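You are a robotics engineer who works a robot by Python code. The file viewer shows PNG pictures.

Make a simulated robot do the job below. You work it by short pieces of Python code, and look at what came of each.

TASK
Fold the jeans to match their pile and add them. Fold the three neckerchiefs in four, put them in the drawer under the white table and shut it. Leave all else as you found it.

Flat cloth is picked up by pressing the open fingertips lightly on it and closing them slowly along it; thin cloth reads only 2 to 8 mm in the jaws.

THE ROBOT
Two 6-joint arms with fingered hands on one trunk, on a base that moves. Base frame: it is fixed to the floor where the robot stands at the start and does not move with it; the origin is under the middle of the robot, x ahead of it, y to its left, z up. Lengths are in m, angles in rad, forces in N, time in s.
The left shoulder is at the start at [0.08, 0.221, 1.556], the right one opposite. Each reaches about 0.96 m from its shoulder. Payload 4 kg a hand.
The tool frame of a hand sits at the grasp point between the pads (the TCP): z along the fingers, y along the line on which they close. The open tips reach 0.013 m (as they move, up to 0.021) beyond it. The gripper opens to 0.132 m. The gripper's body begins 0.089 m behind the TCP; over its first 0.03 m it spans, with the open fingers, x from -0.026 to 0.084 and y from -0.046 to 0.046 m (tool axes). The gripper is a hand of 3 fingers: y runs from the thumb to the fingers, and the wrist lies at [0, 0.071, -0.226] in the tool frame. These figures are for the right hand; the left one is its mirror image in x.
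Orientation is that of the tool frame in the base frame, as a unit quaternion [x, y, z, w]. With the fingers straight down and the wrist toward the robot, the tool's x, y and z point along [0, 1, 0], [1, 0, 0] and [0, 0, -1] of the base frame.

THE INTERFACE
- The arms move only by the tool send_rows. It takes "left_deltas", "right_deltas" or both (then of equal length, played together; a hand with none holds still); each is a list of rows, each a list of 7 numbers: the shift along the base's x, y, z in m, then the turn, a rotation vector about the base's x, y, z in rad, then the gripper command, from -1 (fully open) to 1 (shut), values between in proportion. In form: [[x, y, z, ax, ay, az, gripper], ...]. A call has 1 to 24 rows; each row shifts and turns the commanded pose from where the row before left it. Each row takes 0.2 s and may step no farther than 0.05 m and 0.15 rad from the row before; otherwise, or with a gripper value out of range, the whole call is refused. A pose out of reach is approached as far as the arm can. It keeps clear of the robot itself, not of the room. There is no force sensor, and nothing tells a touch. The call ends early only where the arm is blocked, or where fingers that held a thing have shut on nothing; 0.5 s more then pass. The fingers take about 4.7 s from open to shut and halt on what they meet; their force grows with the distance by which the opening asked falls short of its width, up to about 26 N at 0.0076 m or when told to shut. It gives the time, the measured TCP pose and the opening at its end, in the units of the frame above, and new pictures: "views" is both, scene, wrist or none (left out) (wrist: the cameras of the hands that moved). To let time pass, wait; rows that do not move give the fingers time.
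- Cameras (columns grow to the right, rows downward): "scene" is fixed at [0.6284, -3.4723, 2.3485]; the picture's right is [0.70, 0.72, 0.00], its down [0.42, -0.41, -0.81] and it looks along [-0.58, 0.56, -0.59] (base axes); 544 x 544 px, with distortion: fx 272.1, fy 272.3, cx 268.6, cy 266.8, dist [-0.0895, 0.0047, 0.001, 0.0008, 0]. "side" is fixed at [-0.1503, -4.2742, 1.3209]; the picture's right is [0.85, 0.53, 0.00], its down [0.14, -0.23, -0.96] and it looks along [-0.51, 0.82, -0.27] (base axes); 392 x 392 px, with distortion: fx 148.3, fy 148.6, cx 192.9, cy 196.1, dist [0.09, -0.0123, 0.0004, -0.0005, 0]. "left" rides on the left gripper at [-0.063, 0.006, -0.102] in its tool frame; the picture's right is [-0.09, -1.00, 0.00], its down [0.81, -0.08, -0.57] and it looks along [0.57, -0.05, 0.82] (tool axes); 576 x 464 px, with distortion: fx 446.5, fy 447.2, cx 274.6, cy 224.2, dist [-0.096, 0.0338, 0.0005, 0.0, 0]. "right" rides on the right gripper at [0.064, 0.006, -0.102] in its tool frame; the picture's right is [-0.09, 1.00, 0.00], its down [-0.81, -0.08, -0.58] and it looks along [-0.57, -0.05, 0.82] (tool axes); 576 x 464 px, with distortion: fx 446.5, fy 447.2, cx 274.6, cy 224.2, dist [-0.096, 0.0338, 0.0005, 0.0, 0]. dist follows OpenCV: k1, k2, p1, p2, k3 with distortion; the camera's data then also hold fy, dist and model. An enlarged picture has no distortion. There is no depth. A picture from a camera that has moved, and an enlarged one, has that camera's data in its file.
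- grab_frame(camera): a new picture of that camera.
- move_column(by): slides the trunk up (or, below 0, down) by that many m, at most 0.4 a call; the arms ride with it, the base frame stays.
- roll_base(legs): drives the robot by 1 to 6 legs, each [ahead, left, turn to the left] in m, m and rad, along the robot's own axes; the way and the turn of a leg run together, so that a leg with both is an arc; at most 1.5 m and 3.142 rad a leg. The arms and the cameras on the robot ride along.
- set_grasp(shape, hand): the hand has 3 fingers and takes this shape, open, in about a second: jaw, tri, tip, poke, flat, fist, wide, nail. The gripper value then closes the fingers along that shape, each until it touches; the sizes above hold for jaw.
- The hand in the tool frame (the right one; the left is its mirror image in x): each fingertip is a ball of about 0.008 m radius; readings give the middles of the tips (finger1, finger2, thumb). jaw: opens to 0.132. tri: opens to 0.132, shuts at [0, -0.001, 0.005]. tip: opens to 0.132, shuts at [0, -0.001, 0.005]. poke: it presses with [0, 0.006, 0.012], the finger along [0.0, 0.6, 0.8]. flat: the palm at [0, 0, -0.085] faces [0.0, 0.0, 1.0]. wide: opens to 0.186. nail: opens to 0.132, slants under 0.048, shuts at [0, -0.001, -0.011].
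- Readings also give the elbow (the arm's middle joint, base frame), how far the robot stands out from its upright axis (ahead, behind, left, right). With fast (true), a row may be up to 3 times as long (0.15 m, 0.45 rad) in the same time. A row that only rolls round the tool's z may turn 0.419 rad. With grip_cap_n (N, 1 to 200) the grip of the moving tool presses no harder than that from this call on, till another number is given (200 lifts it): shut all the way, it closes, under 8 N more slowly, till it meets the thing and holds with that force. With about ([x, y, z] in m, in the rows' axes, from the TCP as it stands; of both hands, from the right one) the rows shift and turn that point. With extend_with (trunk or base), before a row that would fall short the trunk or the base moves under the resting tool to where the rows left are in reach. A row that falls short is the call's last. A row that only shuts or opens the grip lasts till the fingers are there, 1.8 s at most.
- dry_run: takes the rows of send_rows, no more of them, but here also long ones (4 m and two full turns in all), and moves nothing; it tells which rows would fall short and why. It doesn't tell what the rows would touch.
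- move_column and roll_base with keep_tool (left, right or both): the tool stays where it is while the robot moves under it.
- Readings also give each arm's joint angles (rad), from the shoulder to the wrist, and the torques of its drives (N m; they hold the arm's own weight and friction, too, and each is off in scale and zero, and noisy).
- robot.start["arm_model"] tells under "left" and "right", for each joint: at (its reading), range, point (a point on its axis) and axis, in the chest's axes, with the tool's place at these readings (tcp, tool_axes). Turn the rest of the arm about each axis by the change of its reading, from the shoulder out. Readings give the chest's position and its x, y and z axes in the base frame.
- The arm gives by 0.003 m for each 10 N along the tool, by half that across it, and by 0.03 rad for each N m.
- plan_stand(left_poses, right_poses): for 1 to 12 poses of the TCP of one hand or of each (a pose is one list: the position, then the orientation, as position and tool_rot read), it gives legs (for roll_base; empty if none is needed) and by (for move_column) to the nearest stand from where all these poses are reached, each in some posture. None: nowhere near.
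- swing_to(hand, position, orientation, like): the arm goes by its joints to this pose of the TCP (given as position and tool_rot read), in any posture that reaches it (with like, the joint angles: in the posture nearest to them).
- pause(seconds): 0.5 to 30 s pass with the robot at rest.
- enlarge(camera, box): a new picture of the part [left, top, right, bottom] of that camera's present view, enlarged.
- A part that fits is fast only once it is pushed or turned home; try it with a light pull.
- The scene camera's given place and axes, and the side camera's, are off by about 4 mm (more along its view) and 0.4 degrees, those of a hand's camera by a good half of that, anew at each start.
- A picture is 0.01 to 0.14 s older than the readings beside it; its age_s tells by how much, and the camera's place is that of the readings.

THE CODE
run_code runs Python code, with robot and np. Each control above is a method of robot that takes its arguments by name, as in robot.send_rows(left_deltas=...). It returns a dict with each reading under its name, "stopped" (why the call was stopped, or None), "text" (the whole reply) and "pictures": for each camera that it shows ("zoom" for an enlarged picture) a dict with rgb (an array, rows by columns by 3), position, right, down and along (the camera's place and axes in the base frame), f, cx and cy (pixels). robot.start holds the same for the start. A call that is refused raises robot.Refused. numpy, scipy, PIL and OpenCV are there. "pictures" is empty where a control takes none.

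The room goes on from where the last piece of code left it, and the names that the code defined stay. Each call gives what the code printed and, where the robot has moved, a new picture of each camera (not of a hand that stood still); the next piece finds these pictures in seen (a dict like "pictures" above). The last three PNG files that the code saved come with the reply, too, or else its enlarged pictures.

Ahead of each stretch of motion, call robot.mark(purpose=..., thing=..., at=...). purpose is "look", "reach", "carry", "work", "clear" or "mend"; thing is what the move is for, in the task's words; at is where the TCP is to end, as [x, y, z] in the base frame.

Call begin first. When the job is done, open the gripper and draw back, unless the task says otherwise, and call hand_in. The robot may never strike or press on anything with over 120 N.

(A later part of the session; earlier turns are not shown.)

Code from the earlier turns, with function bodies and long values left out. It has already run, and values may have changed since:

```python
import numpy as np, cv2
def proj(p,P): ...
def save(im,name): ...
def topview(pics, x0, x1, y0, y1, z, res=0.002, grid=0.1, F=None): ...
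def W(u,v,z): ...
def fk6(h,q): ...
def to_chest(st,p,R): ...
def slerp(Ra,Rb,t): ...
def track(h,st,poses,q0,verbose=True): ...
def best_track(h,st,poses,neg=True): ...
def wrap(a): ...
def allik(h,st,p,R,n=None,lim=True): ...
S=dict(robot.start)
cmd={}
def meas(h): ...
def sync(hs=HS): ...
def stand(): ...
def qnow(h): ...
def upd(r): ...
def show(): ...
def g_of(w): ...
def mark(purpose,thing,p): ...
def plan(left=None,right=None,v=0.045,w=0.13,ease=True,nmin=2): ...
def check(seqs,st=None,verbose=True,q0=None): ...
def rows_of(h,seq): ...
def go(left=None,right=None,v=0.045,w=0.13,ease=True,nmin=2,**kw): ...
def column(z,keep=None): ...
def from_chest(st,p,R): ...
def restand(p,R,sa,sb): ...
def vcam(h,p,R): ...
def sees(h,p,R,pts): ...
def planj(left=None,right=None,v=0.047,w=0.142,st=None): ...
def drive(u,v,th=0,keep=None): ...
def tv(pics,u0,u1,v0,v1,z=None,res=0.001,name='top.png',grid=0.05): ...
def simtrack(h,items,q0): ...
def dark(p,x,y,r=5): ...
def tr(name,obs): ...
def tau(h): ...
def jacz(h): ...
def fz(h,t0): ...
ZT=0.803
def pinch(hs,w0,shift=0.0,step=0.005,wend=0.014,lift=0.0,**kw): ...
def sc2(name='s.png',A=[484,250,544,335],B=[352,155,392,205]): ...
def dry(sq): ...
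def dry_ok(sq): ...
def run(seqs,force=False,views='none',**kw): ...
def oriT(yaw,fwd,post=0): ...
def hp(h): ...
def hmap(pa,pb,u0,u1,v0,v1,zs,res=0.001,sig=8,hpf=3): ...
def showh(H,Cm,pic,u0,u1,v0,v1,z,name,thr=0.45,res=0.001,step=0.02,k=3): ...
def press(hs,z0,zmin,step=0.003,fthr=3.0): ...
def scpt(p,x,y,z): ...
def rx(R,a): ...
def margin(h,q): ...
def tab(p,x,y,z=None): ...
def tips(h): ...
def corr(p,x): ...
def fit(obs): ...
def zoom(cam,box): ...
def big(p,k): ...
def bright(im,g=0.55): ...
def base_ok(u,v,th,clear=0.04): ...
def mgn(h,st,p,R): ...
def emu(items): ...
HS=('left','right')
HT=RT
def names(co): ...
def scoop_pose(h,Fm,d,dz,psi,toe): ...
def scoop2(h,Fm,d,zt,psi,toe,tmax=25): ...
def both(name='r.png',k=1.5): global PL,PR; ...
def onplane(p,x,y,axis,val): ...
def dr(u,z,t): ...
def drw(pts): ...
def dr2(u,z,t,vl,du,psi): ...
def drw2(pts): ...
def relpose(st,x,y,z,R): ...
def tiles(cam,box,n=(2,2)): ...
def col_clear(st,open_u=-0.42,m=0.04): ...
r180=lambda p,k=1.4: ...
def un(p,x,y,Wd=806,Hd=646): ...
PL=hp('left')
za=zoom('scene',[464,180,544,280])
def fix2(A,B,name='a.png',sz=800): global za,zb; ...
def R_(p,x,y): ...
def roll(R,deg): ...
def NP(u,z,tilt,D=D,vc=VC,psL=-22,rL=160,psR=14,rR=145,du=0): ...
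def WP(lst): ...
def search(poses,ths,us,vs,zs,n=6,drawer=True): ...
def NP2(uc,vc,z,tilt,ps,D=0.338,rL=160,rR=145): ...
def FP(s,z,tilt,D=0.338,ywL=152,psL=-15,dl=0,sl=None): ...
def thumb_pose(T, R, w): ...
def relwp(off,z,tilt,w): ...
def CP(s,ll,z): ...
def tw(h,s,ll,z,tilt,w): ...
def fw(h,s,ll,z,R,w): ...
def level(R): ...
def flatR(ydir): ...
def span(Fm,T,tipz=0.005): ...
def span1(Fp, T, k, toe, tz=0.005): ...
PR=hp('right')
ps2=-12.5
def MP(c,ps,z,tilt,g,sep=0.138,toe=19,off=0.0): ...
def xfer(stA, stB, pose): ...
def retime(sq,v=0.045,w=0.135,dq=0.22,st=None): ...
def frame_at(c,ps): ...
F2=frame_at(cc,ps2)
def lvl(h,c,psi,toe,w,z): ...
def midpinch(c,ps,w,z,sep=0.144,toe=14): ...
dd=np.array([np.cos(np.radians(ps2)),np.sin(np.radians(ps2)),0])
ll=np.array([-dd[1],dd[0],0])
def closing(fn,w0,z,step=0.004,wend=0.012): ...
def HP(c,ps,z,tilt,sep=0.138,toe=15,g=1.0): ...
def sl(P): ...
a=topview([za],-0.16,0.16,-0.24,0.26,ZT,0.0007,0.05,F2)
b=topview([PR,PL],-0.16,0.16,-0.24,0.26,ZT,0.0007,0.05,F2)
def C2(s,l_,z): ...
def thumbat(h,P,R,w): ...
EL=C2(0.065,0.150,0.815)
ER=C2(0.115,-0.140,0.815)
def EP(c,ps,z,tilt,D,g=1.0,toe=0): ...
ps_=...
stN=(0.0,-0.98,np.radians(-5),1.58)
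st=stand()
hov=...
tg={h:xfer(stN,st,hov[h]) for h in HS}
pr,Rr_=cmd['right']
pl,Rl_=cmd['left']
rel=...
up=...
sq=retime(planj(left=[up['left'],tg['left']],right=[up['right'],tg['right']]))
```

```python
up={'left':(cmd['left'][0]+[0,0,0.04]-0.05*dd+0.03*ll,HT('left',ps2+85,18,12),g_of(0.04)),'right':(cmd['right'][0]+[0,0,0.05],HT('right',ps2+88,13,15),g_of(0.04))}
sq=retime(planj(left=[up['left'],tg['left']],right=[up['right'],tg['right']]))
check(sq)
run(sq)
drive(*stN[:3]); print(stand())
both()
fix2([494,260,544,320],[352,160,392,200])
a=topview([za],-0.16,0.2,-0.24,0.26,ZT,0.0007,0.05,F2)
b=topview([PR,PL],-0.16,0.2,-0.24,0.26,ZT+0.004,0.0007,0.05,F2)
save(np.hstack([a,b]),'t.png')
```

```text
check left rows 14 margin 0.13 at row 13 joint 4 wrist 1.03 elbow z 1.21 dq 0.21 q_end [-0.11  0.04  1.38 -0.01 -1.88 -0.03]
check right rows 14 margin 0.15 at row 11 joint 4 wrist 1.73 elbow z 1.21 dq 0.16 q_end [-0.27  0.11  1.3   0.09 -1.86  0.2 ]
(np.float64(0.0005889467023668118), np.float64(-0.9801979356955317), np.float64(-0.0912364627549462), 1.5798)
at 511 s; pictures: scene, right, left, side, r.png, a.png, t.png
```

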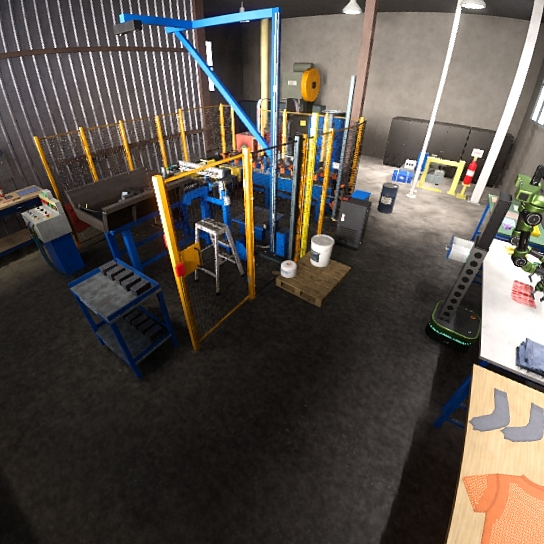

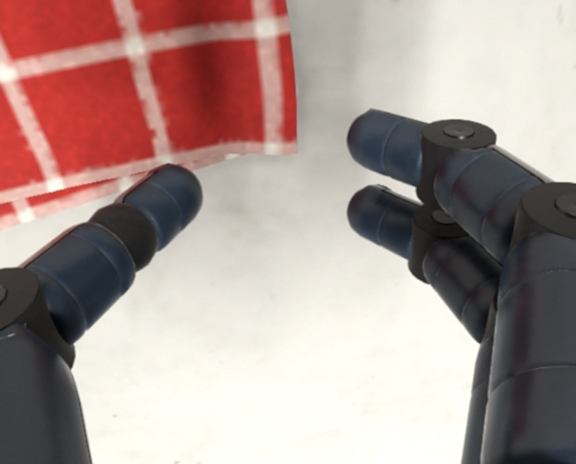

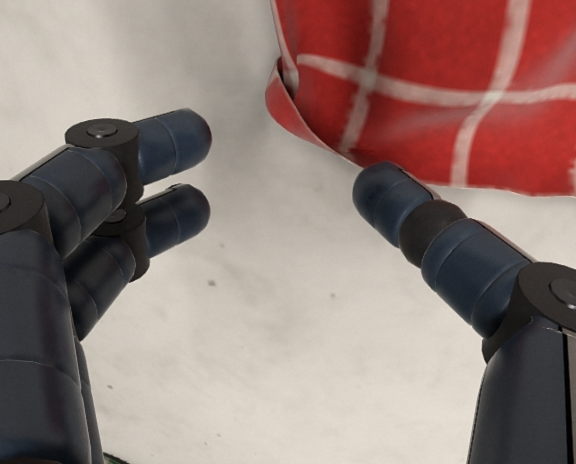

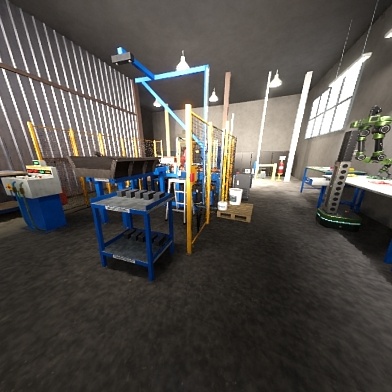

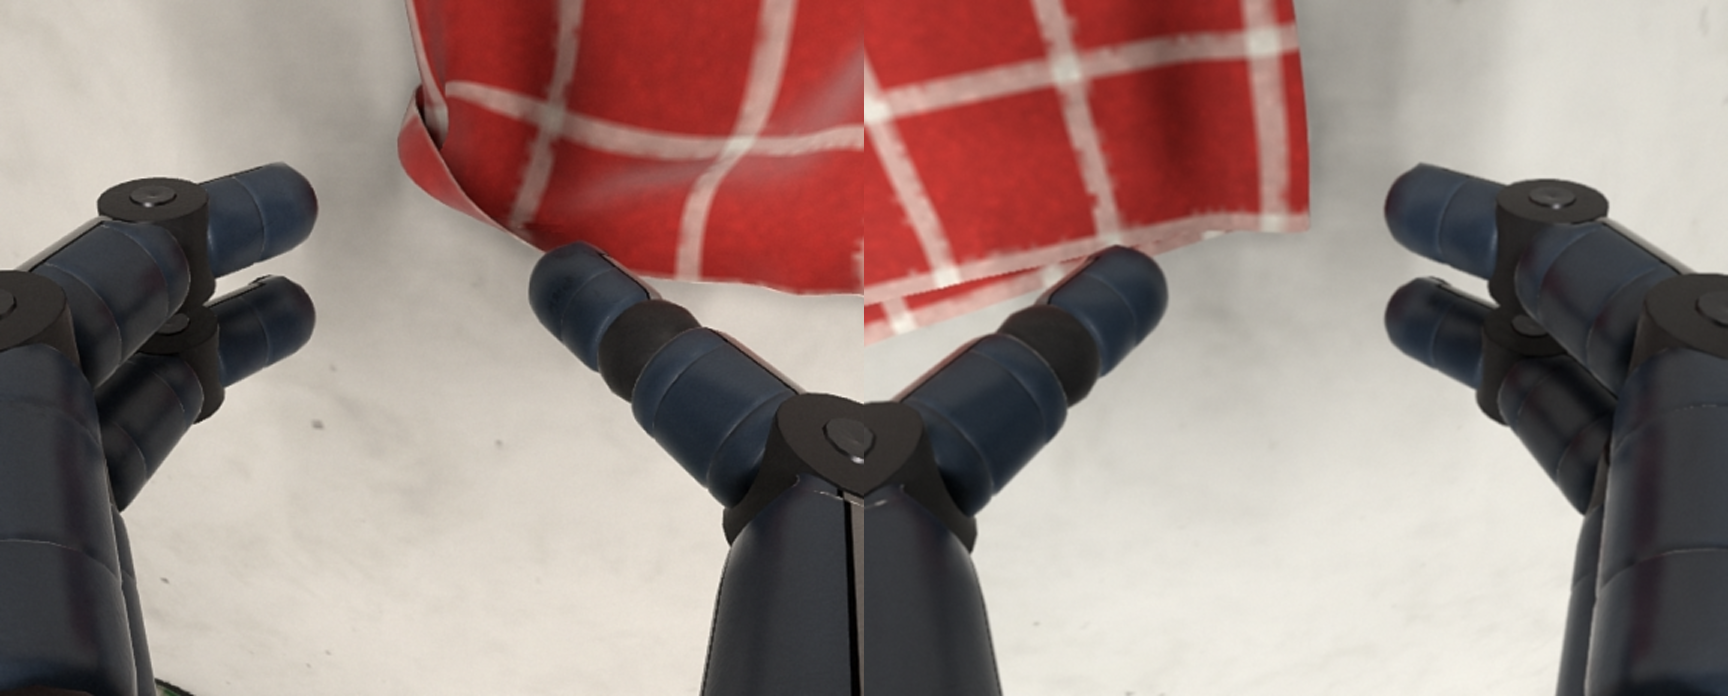

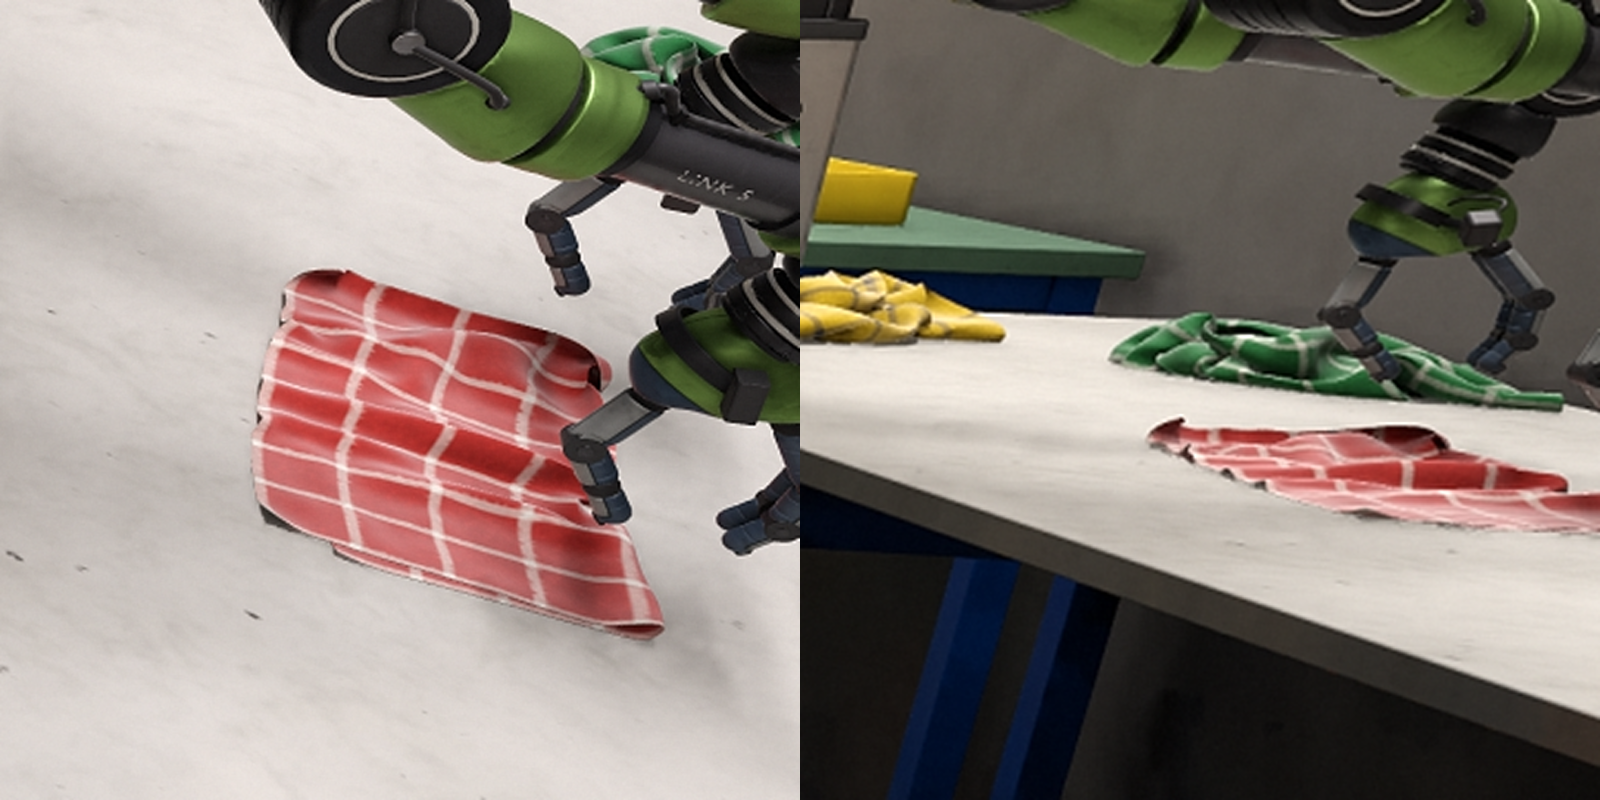

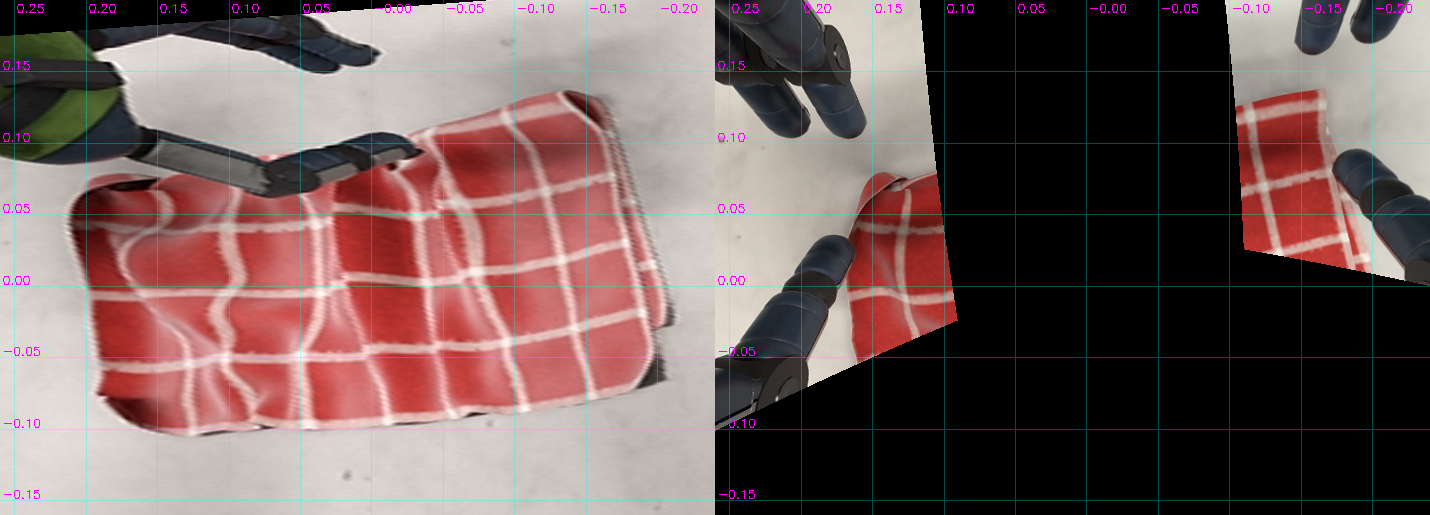

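```python
z1=zoom('left',[230,0,430,200]); z1=big(z1,800/z1['rgb'].shape[0])
z2=zoom('scene',[524,280,536,292]); z2=big(z2,800/z2['rgb'].shape[0])
z3=zoom('side',[376,174,390,188]); z3=big(z3,800/z3['rgb'].shape[0])
def gam(im,g=0.7): return np.clip((im/255.)**g*255,0,255).astype(np.uint8)
save(gam(z1['rgb']),'z1.png'); save(np.hstack([gam(z2['rgb']),gam(z3['rgb'])]),'z2.png'); print(z1['rgb'].shape,z2['rgb'].shape)
```

```text
(800, 1000, 3) (800, 800, 3)
at 511 s; pictures: z1.png, z2.png
```

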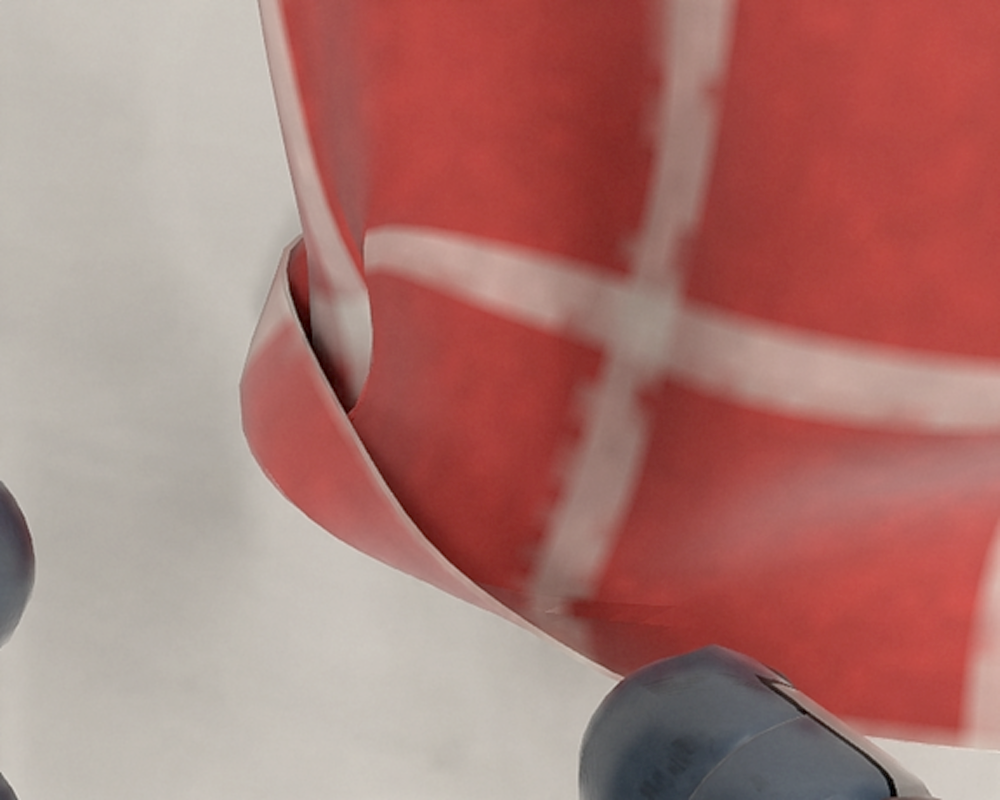

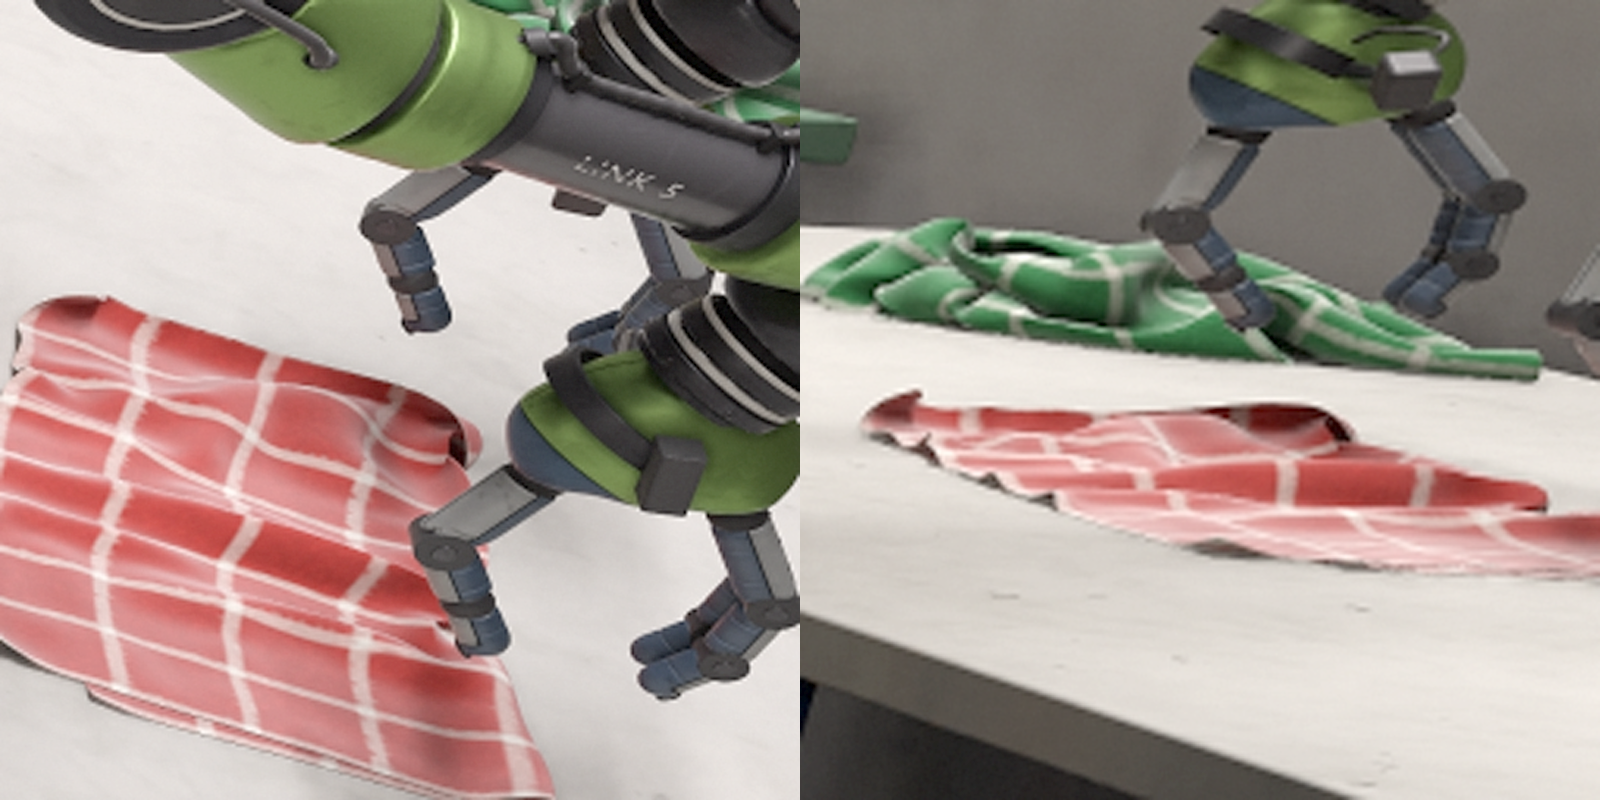

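```python
im2=gam(z2['rgb']).copy(); im3=gam(z3['rgb']).copy()
cols=[(255,0,0),(0,255,0),(0,0,255),(255,255,0),(255,0,255)]
offs=np.array([-0.004,-0.003,0])
for (px,c) in zip([(292,305),(350,415),(420,520),(520,620),(368,290)],cols):
    for z in np.arange(0.805,0.841,0.005):
        P=tab(z1,*px,z)
        for zz,im in ((z2,im2),(z3,im3)):
            x,y=proj(zz,W(*(P+offs*(zz is z2)))); cv2.circle(im,(int(x),int(y)),1,c,-1)
    print(px,[sl(tab(z1,*px,z)).tolist() for z in (0.81,0.82,0.83)])
save(np.hstack([cv2.resize(im2[340:520,350:530],(800,800),interpolation=cv2.INTER_CUBIC),cv2.resize(im3[340:520,420:600],(800,800),interpolation=cv2.INTER_CUBIC)]),'z2.png')
```

```text
(292, 305) [[0.074, 0.131], [0.072, 0.129], [0.07, 0.126]]
(350, 415) [[0.067, 0.142], [0.065, 0.138], [0.064, 0.135]]
(420, 520) [[0.058, 0.152], [0.057, 0.148], [0.056, 0.144]]
(520, 620) [[0.045, 0.161], [0.045, 0.157], [0.045, 0.152]]
(368, 290) [[0.067, 0.129], [0.065, 0.126], [0.063, 0.123]]
at 511 s; pictures: z2.png
```

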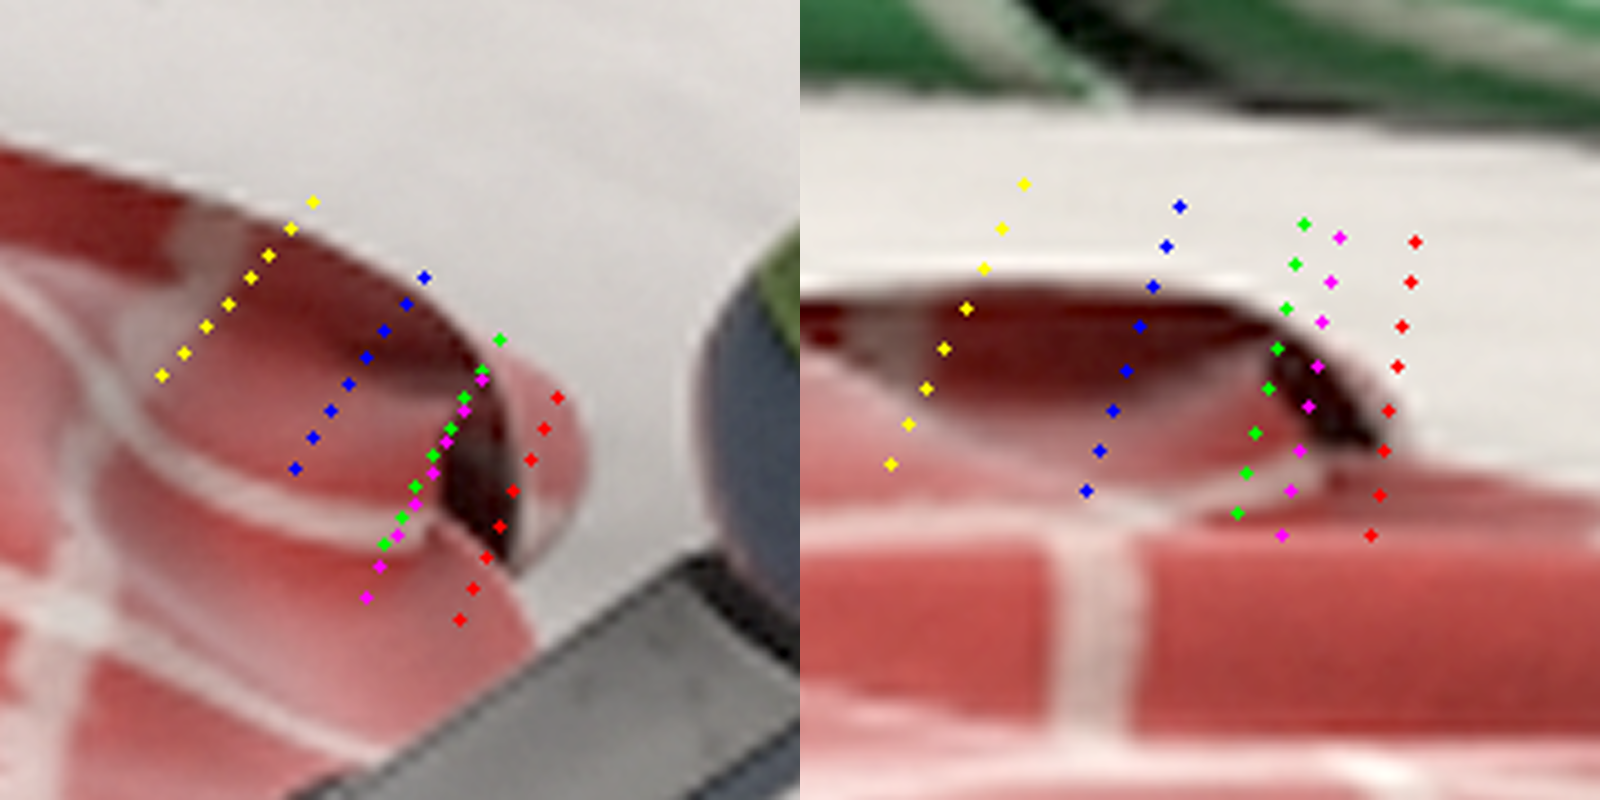

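```python
def dirv(ps): return np.array([np.cos(np.radians(ps)),np.sin(np.radians(ps)),0])
def two(h,Fm,T,toe=0):
    """thumb-near pose with the fingers' middle at Fm and the thumb at T"""
    Fm=np.array(Fm,float);T=np.array(T,float); v=Fm-T; L=np.linalg.norm(v); ps=np.degrees(np.arctan2(v[1],v[0])); t=np.degrees(np.arcsin((v[2]+0.001)/L))
    R=HT(h,ps,t,toe); return (T-R@np.array([0,-L/2,0.004]),R,g_of(L-0.017))
ex=C2(0.134,-0.148,0); dR=dirv(ps2+10.5)
def Z(p,z): q=np.array(p,float); q[2]=z; return q
Fm=ex+0.012*dR; T0=ex-0.032*dR
wc=C2(0.057,0.147,0); dW=dirv(ps2+48)
pth=[{'left':two('left',Z(wc+0.0235*dW,0.856),Z(wc-0.0235*dW,0.850)),'right':two('right',Z(Fm,0.835),Z(T0,0.832))},
     {'left':two('left',Z(wc+0.0235*dW,0.825),Z(wc-0.0235*dW,0.823)),'right':two('right',Z(Fm,0.8102),Z(T0,0.8090))}]
sq=plan(**WP(pth),v=[0.025,0.008])
check(sq)
run(sq,grip_cap_n=12)
for h in HS: print(h,[ (sl(t).tolist(),round(t[2],4)) for t in tips(h)])
both()
```

```text
check left rows 12 margin 0.12 at row 0 joint 4 wrist 1.69 elbow z 1.21 dq 0.11 q_end [-0.    0.2   0.99  0.4  -1.69  0.66]
check right rows 12 margin 0.12 at row 11 joint 2 wrist 1.61 elbow z 1.21 dq 0.10 q_end [-0.22  0.5   0.47  0.1  -1.61  0.14]
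left [([0.082, 0.155], np.float64(0.825)), ([0.064, 0.171], np.float64(0.8253)), ([0.042, 0.129], np.float64(0.8224))]
right [([0.145, -0.134], np.float64(0.8118)), ([0.149, -0.157], np.float64(0.813)), ([0.104, -0.153], np.float64(0.8118))]
at 515 s; pictures: scene, right, left, side, r.png
```

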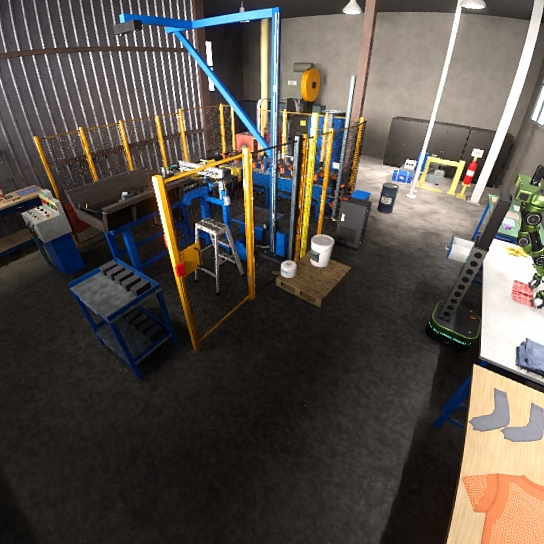

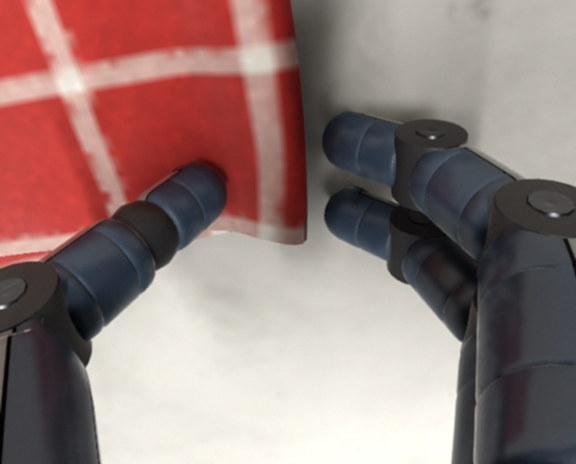

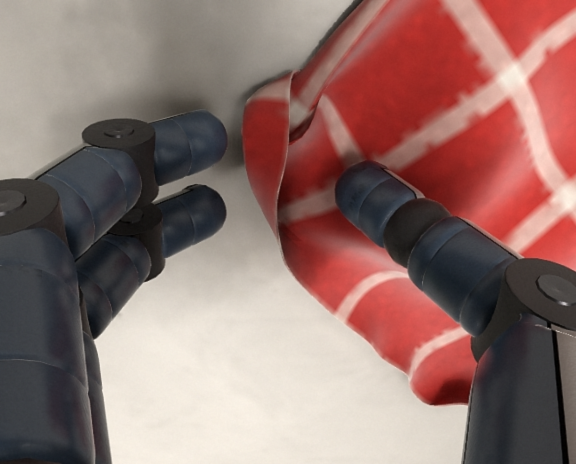

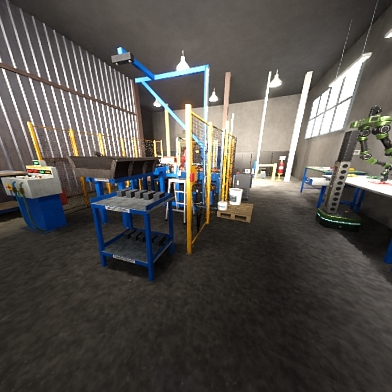

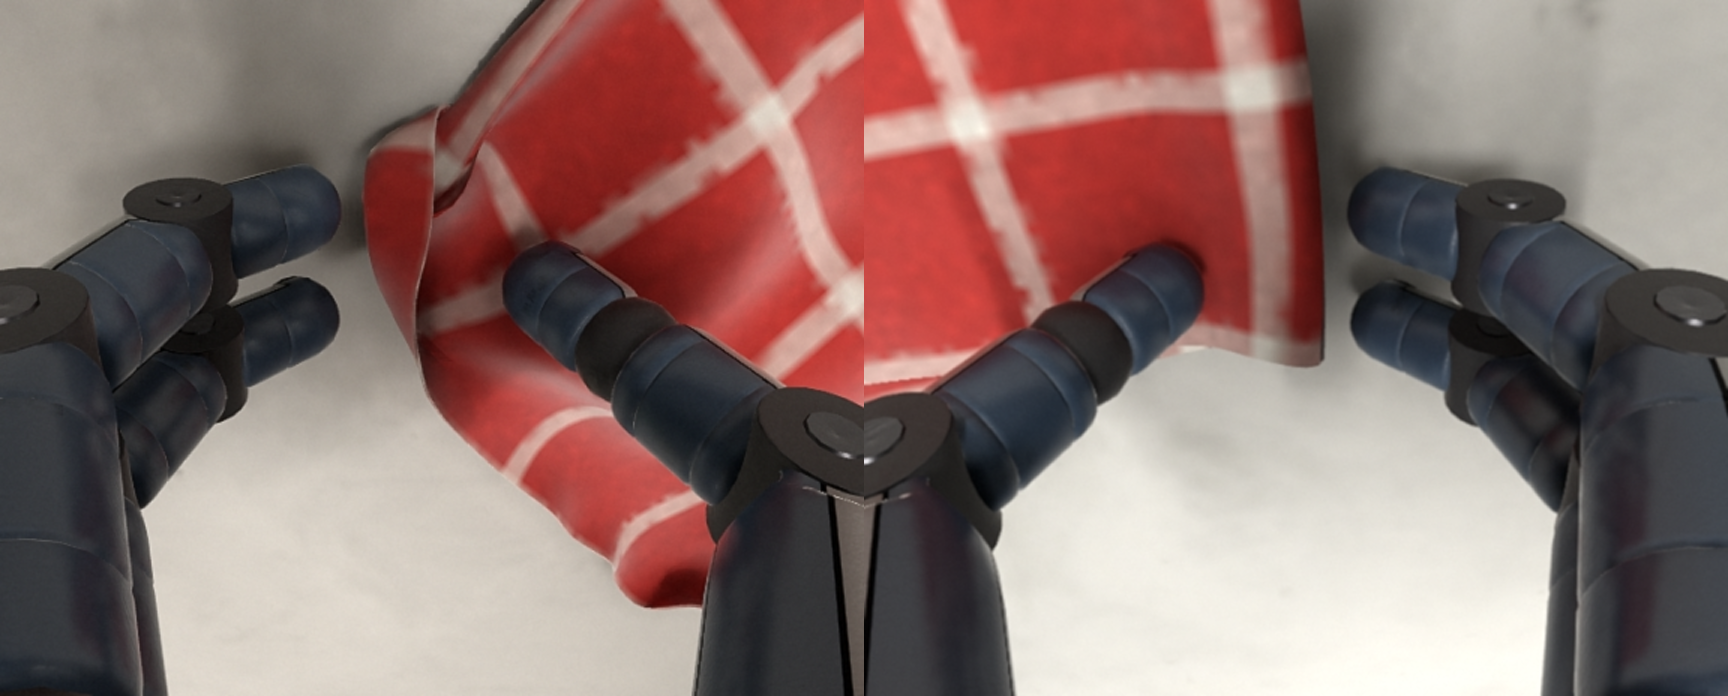

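```python
rows={'left':[],'right':[]}
for L in np.linspace(0.044,0.025,6)[1:]:
    rows['right'].append(two('right',Z(Fm-0.002*dR,0.8098),Z(Fm-0.002*dR-L*dR,0.8090)))
for L in np.linspace(0.047,0.025,6)[1:]:
    rows['left'].append(two('left',Z(wc+L/2*dW,0.8265),Z(wc-L/2*dW,0.8255)))
a=two('right',Z(Fm-0.002*dR,0.8100),Z(Fm-0.002*dR-0.020*dR,0.8095)); b=rows['left'][-1]
rows['right']+=[(a[0],a[1],1.0)]*3; rows['left']+=[(b[0],b[1],1.0)]*3
run(rows,grip_cap_n=12)
for h in HS: print(h,S[h+'_grip_width'],[ (sl(t).tolist(),round(t[2],4)) for t in tips(h)])
both()
```

```text
left 0.0 [([0.069, 0.14], np.float64(0.8247)), ([0.051, 0.156], np.float64(0.8244)), ([0.055, 0.142], np.float64(0.8262))]
right 0.0102 [([0.14, -0.134], np.float64(0.8106)), ([0.145, -0.158], np.float64(0.8108)), ([0.129, -0.149], np.float64(0.8126))]
at 517 s; pictures: scene, right, left, side, r.png
```

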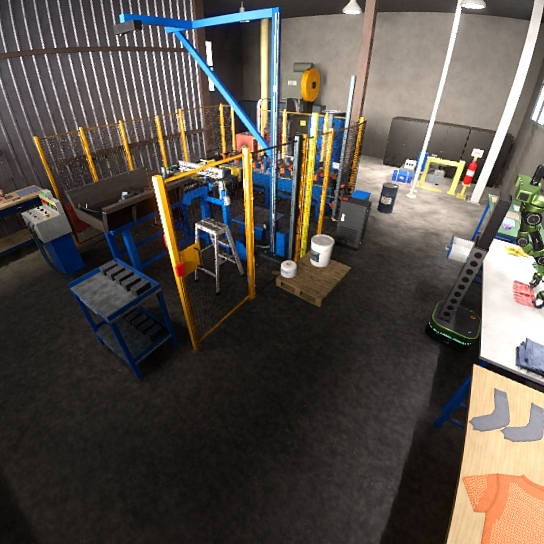

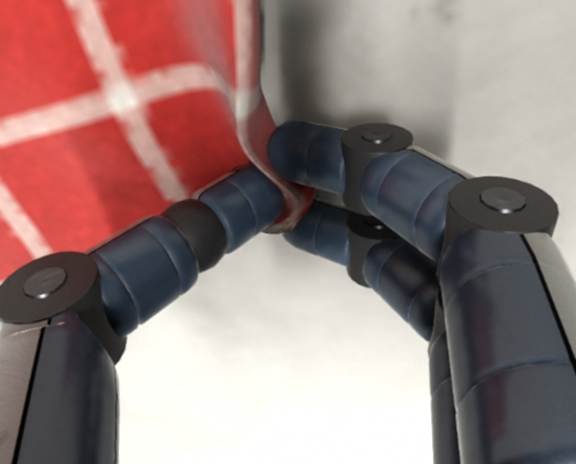

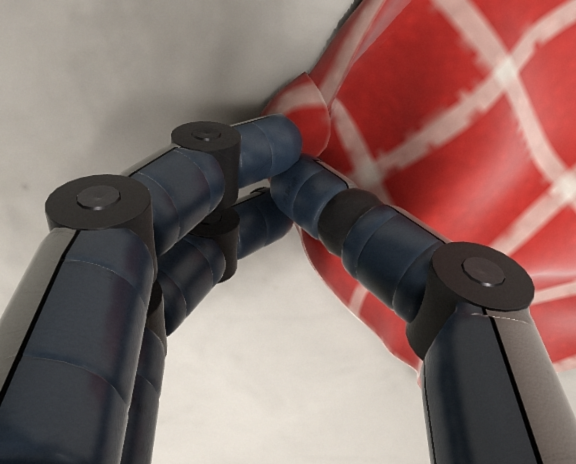

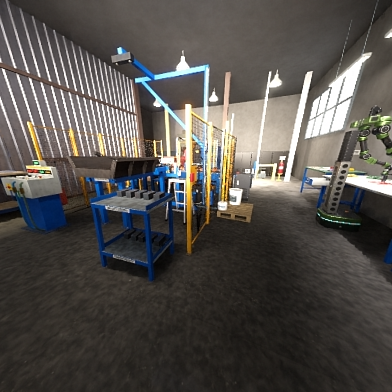

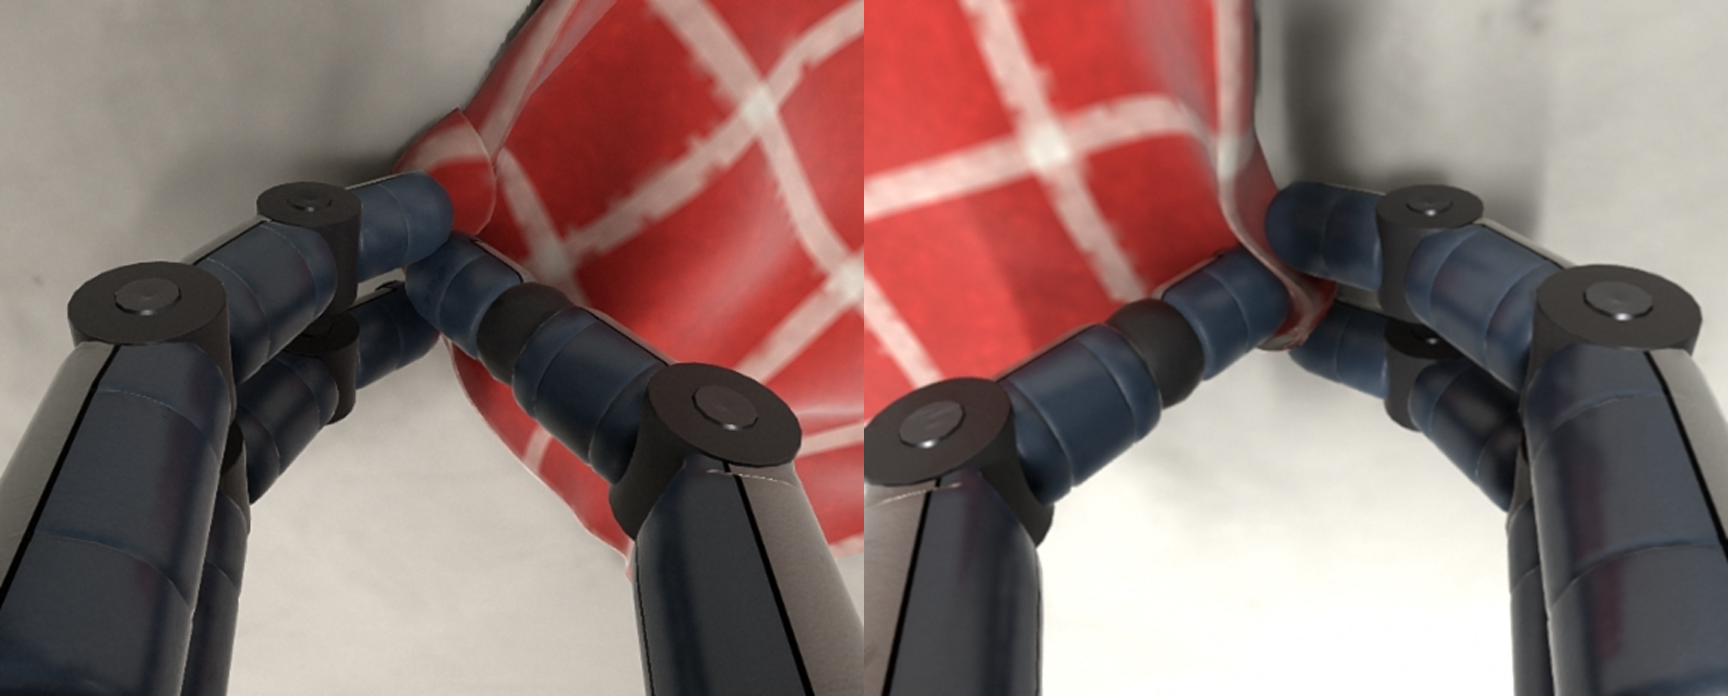

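```python
z1=zoom('left',[200,60,400,260]); z1=big(z1,800/z1['rgb'].shape[0])
z3=zoom('side',[376,174,390,188]); z3=big(z3,800/z3['rgb'].shape[0])
save(np.hstack([gam(z1['rgb'],0.6),gam(z3['rgb'])]),'z2.png')
```

```text
at 517 s; pictures: z2.png
```

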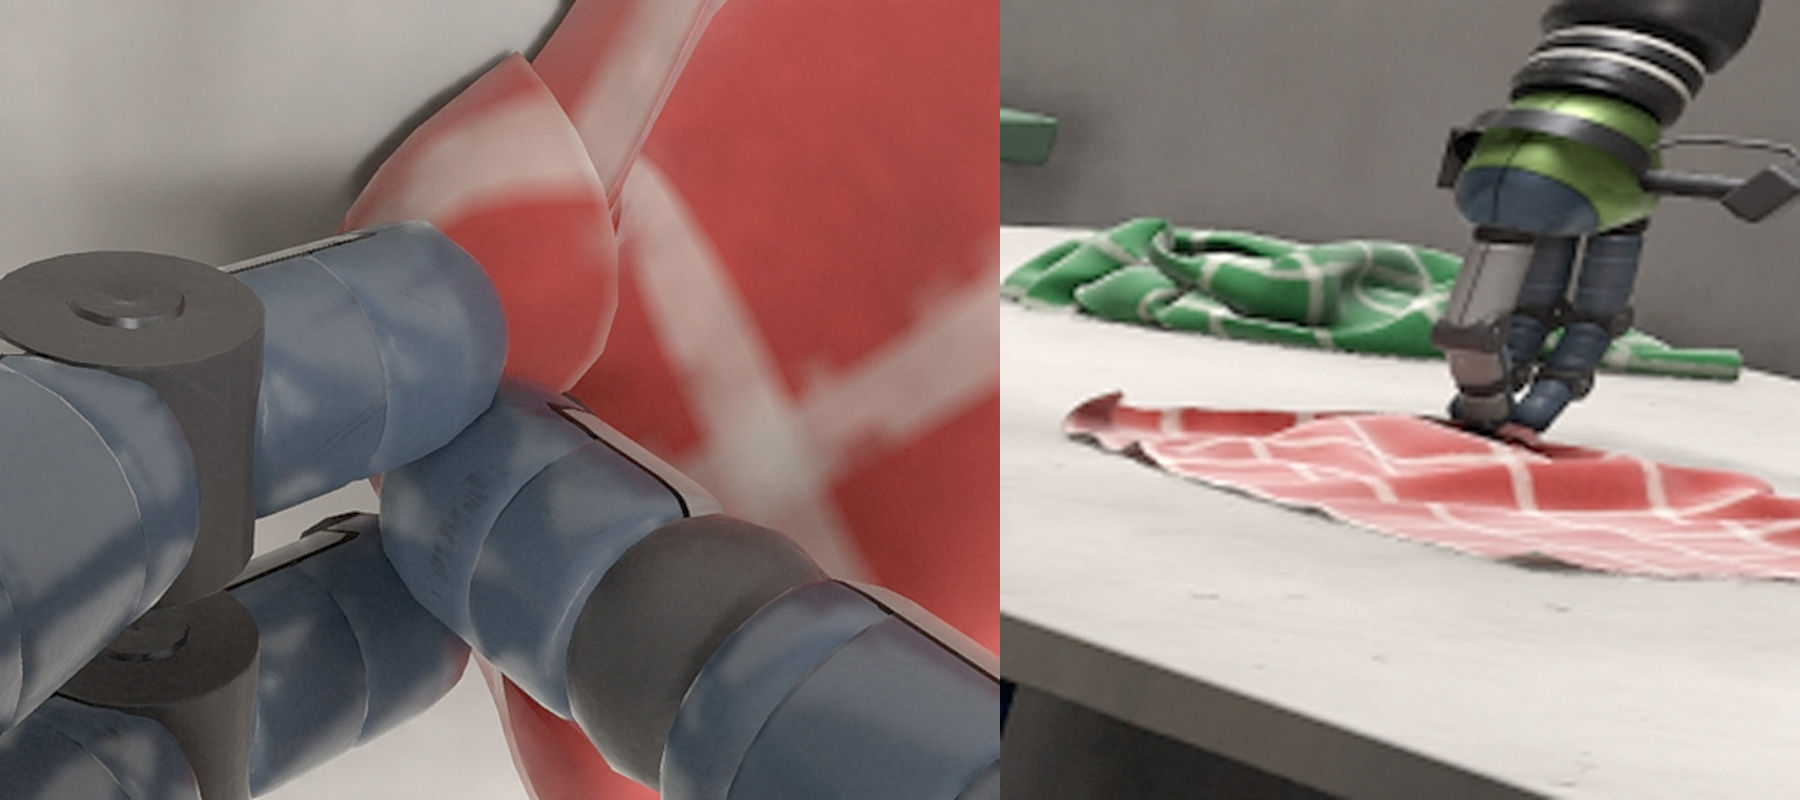

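```python
o1=two('left',Z(wc+0.024*dW,0.8275),Z(wc-0.028*dW,0.8265))
run({'left':[(cmd['left'][0]+[0,0,0.002],cmd['left'][1],o1[2]),o1,o1,o1,o1,o1,o1]},grip_cap_n=12)
o2=two('left',Z(wc+0.024*dW,0.8175),Z(wc-0.028*dW,0.8145))
run(plan(left=[o2],v=0.006,ease=False),grip_cap_n=12)
print(S['left_grip_width'],[ (sl(t).tolist(),round(t[2],4)) for t in tips('left')])
z1=zoom('left',[160,20,440,280]); z1=big(z1,800/z1['rgb'].shape[0])
z3=zoom('side',[376,174,390,188]); z3=big(z3,800/z3['rgb'].shape[0])
save(np.hstack([gam(z1['rgb'],0.6),gam(z3['rgb'])]),'z2.png')
```

```text
0.0338 [([0.083, 0.155], np.float64(0.817)), ([0.065, 0.171], np.float64(0.8156)), ([0.04, 0.124], np.float64(0.814))]
at 520 s; pictures: scene, left, side, z2.png
```

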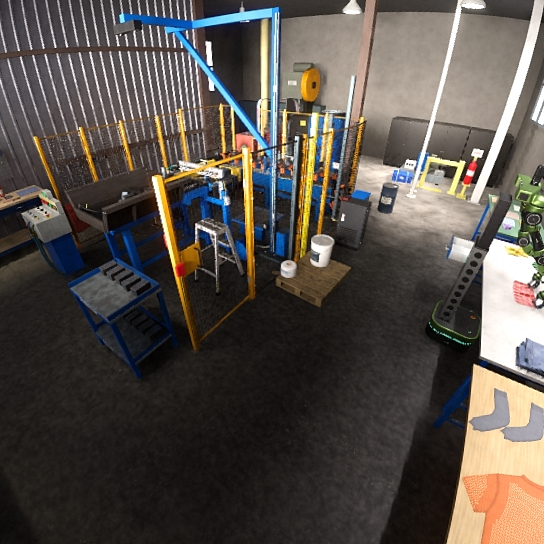

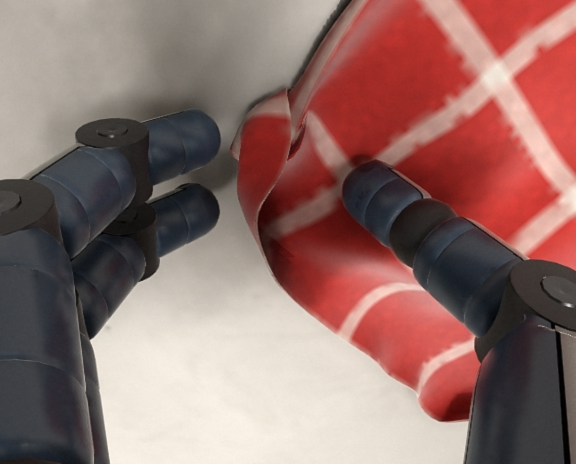

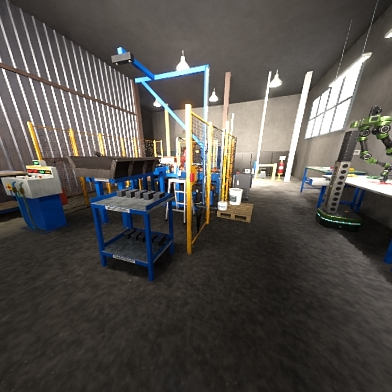

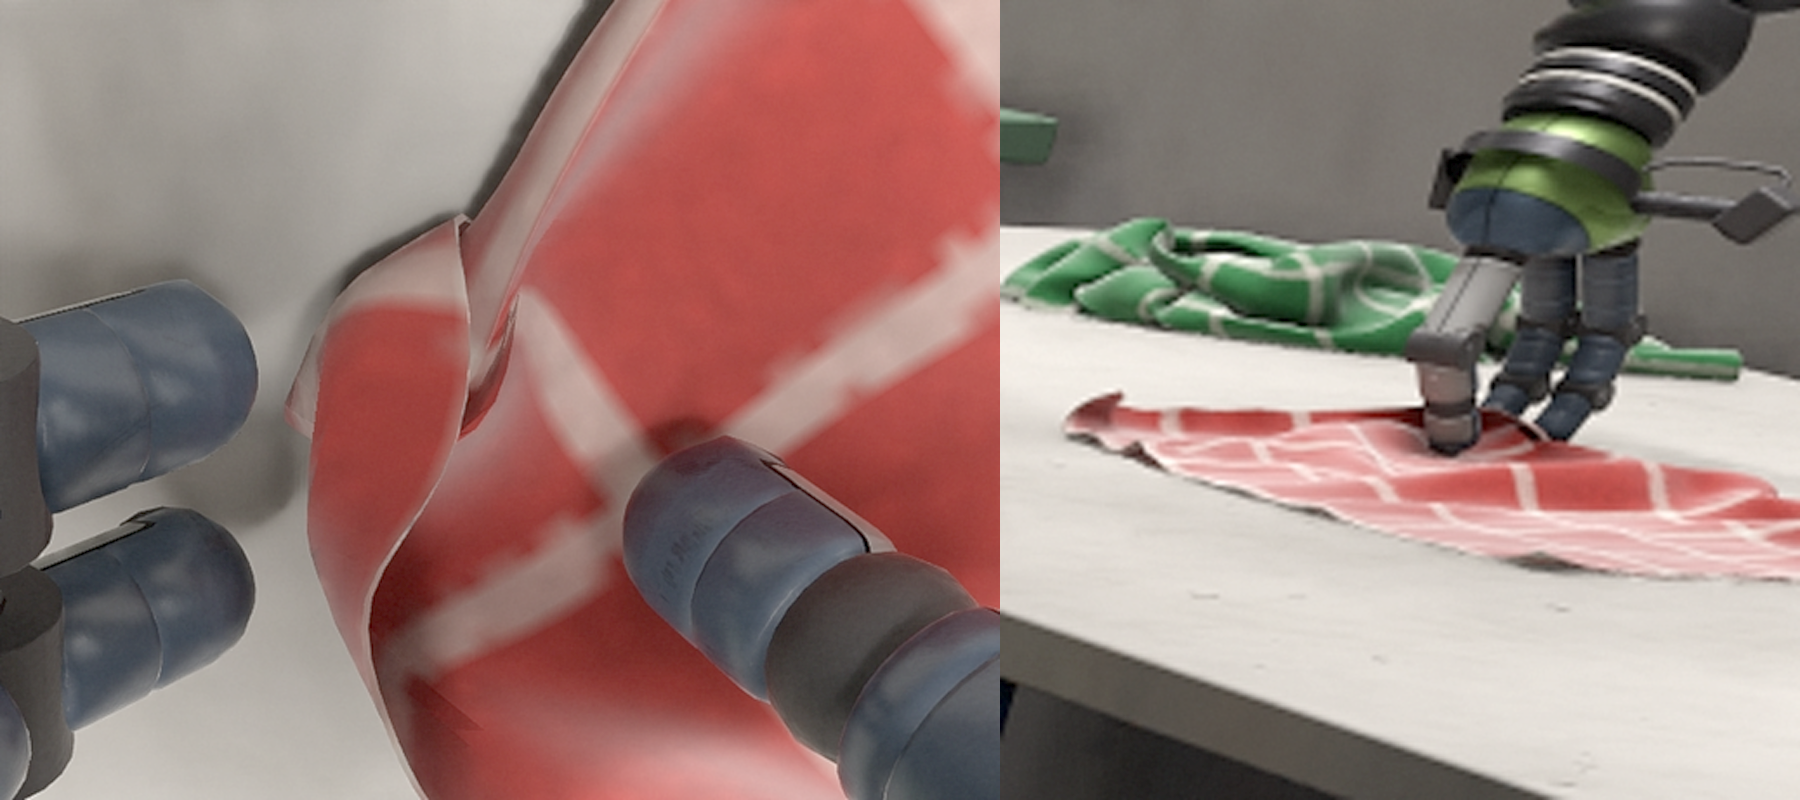

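```python
Fw=wc+0.022*dW+0.003*(ll*0.67-dd*0.74)
rows=[two('left',Z(Fw,0.8175),Z(Fw-L*dW,z)) for L,z in zip(np.linspace(0.050,0.022,7)[1:],np.linspace(0.8145,0.8172,6))]
b=rows[-1]; rows+=[(b[0],b[1],1.0)]*3
run({'left':rows},grip_cap_n=12)
print(S['left_grip_width'],[ (sl(t).tolist(),round(t[2],4)) for t in tips('left')])
z1=zoom('left',[160,20,440,280]); z1=big(z1,800/z1['rgb'].shape[0])
save(gam(z1['rgb'],0.6),'z2.png')
print(np.linalg.norm(cmd['left'][0]-cmd['right'][0]))
```

```text
0.0042 [([0.076, 0.153], np.float64(0.8195)), ([0.057, 0.168], np.float64(0.8178)), ([0.06, 0.151], np.float64(0.8209))]
0.31346218827454697
at 522 s; pictures: scene, left, side, z2.png
```

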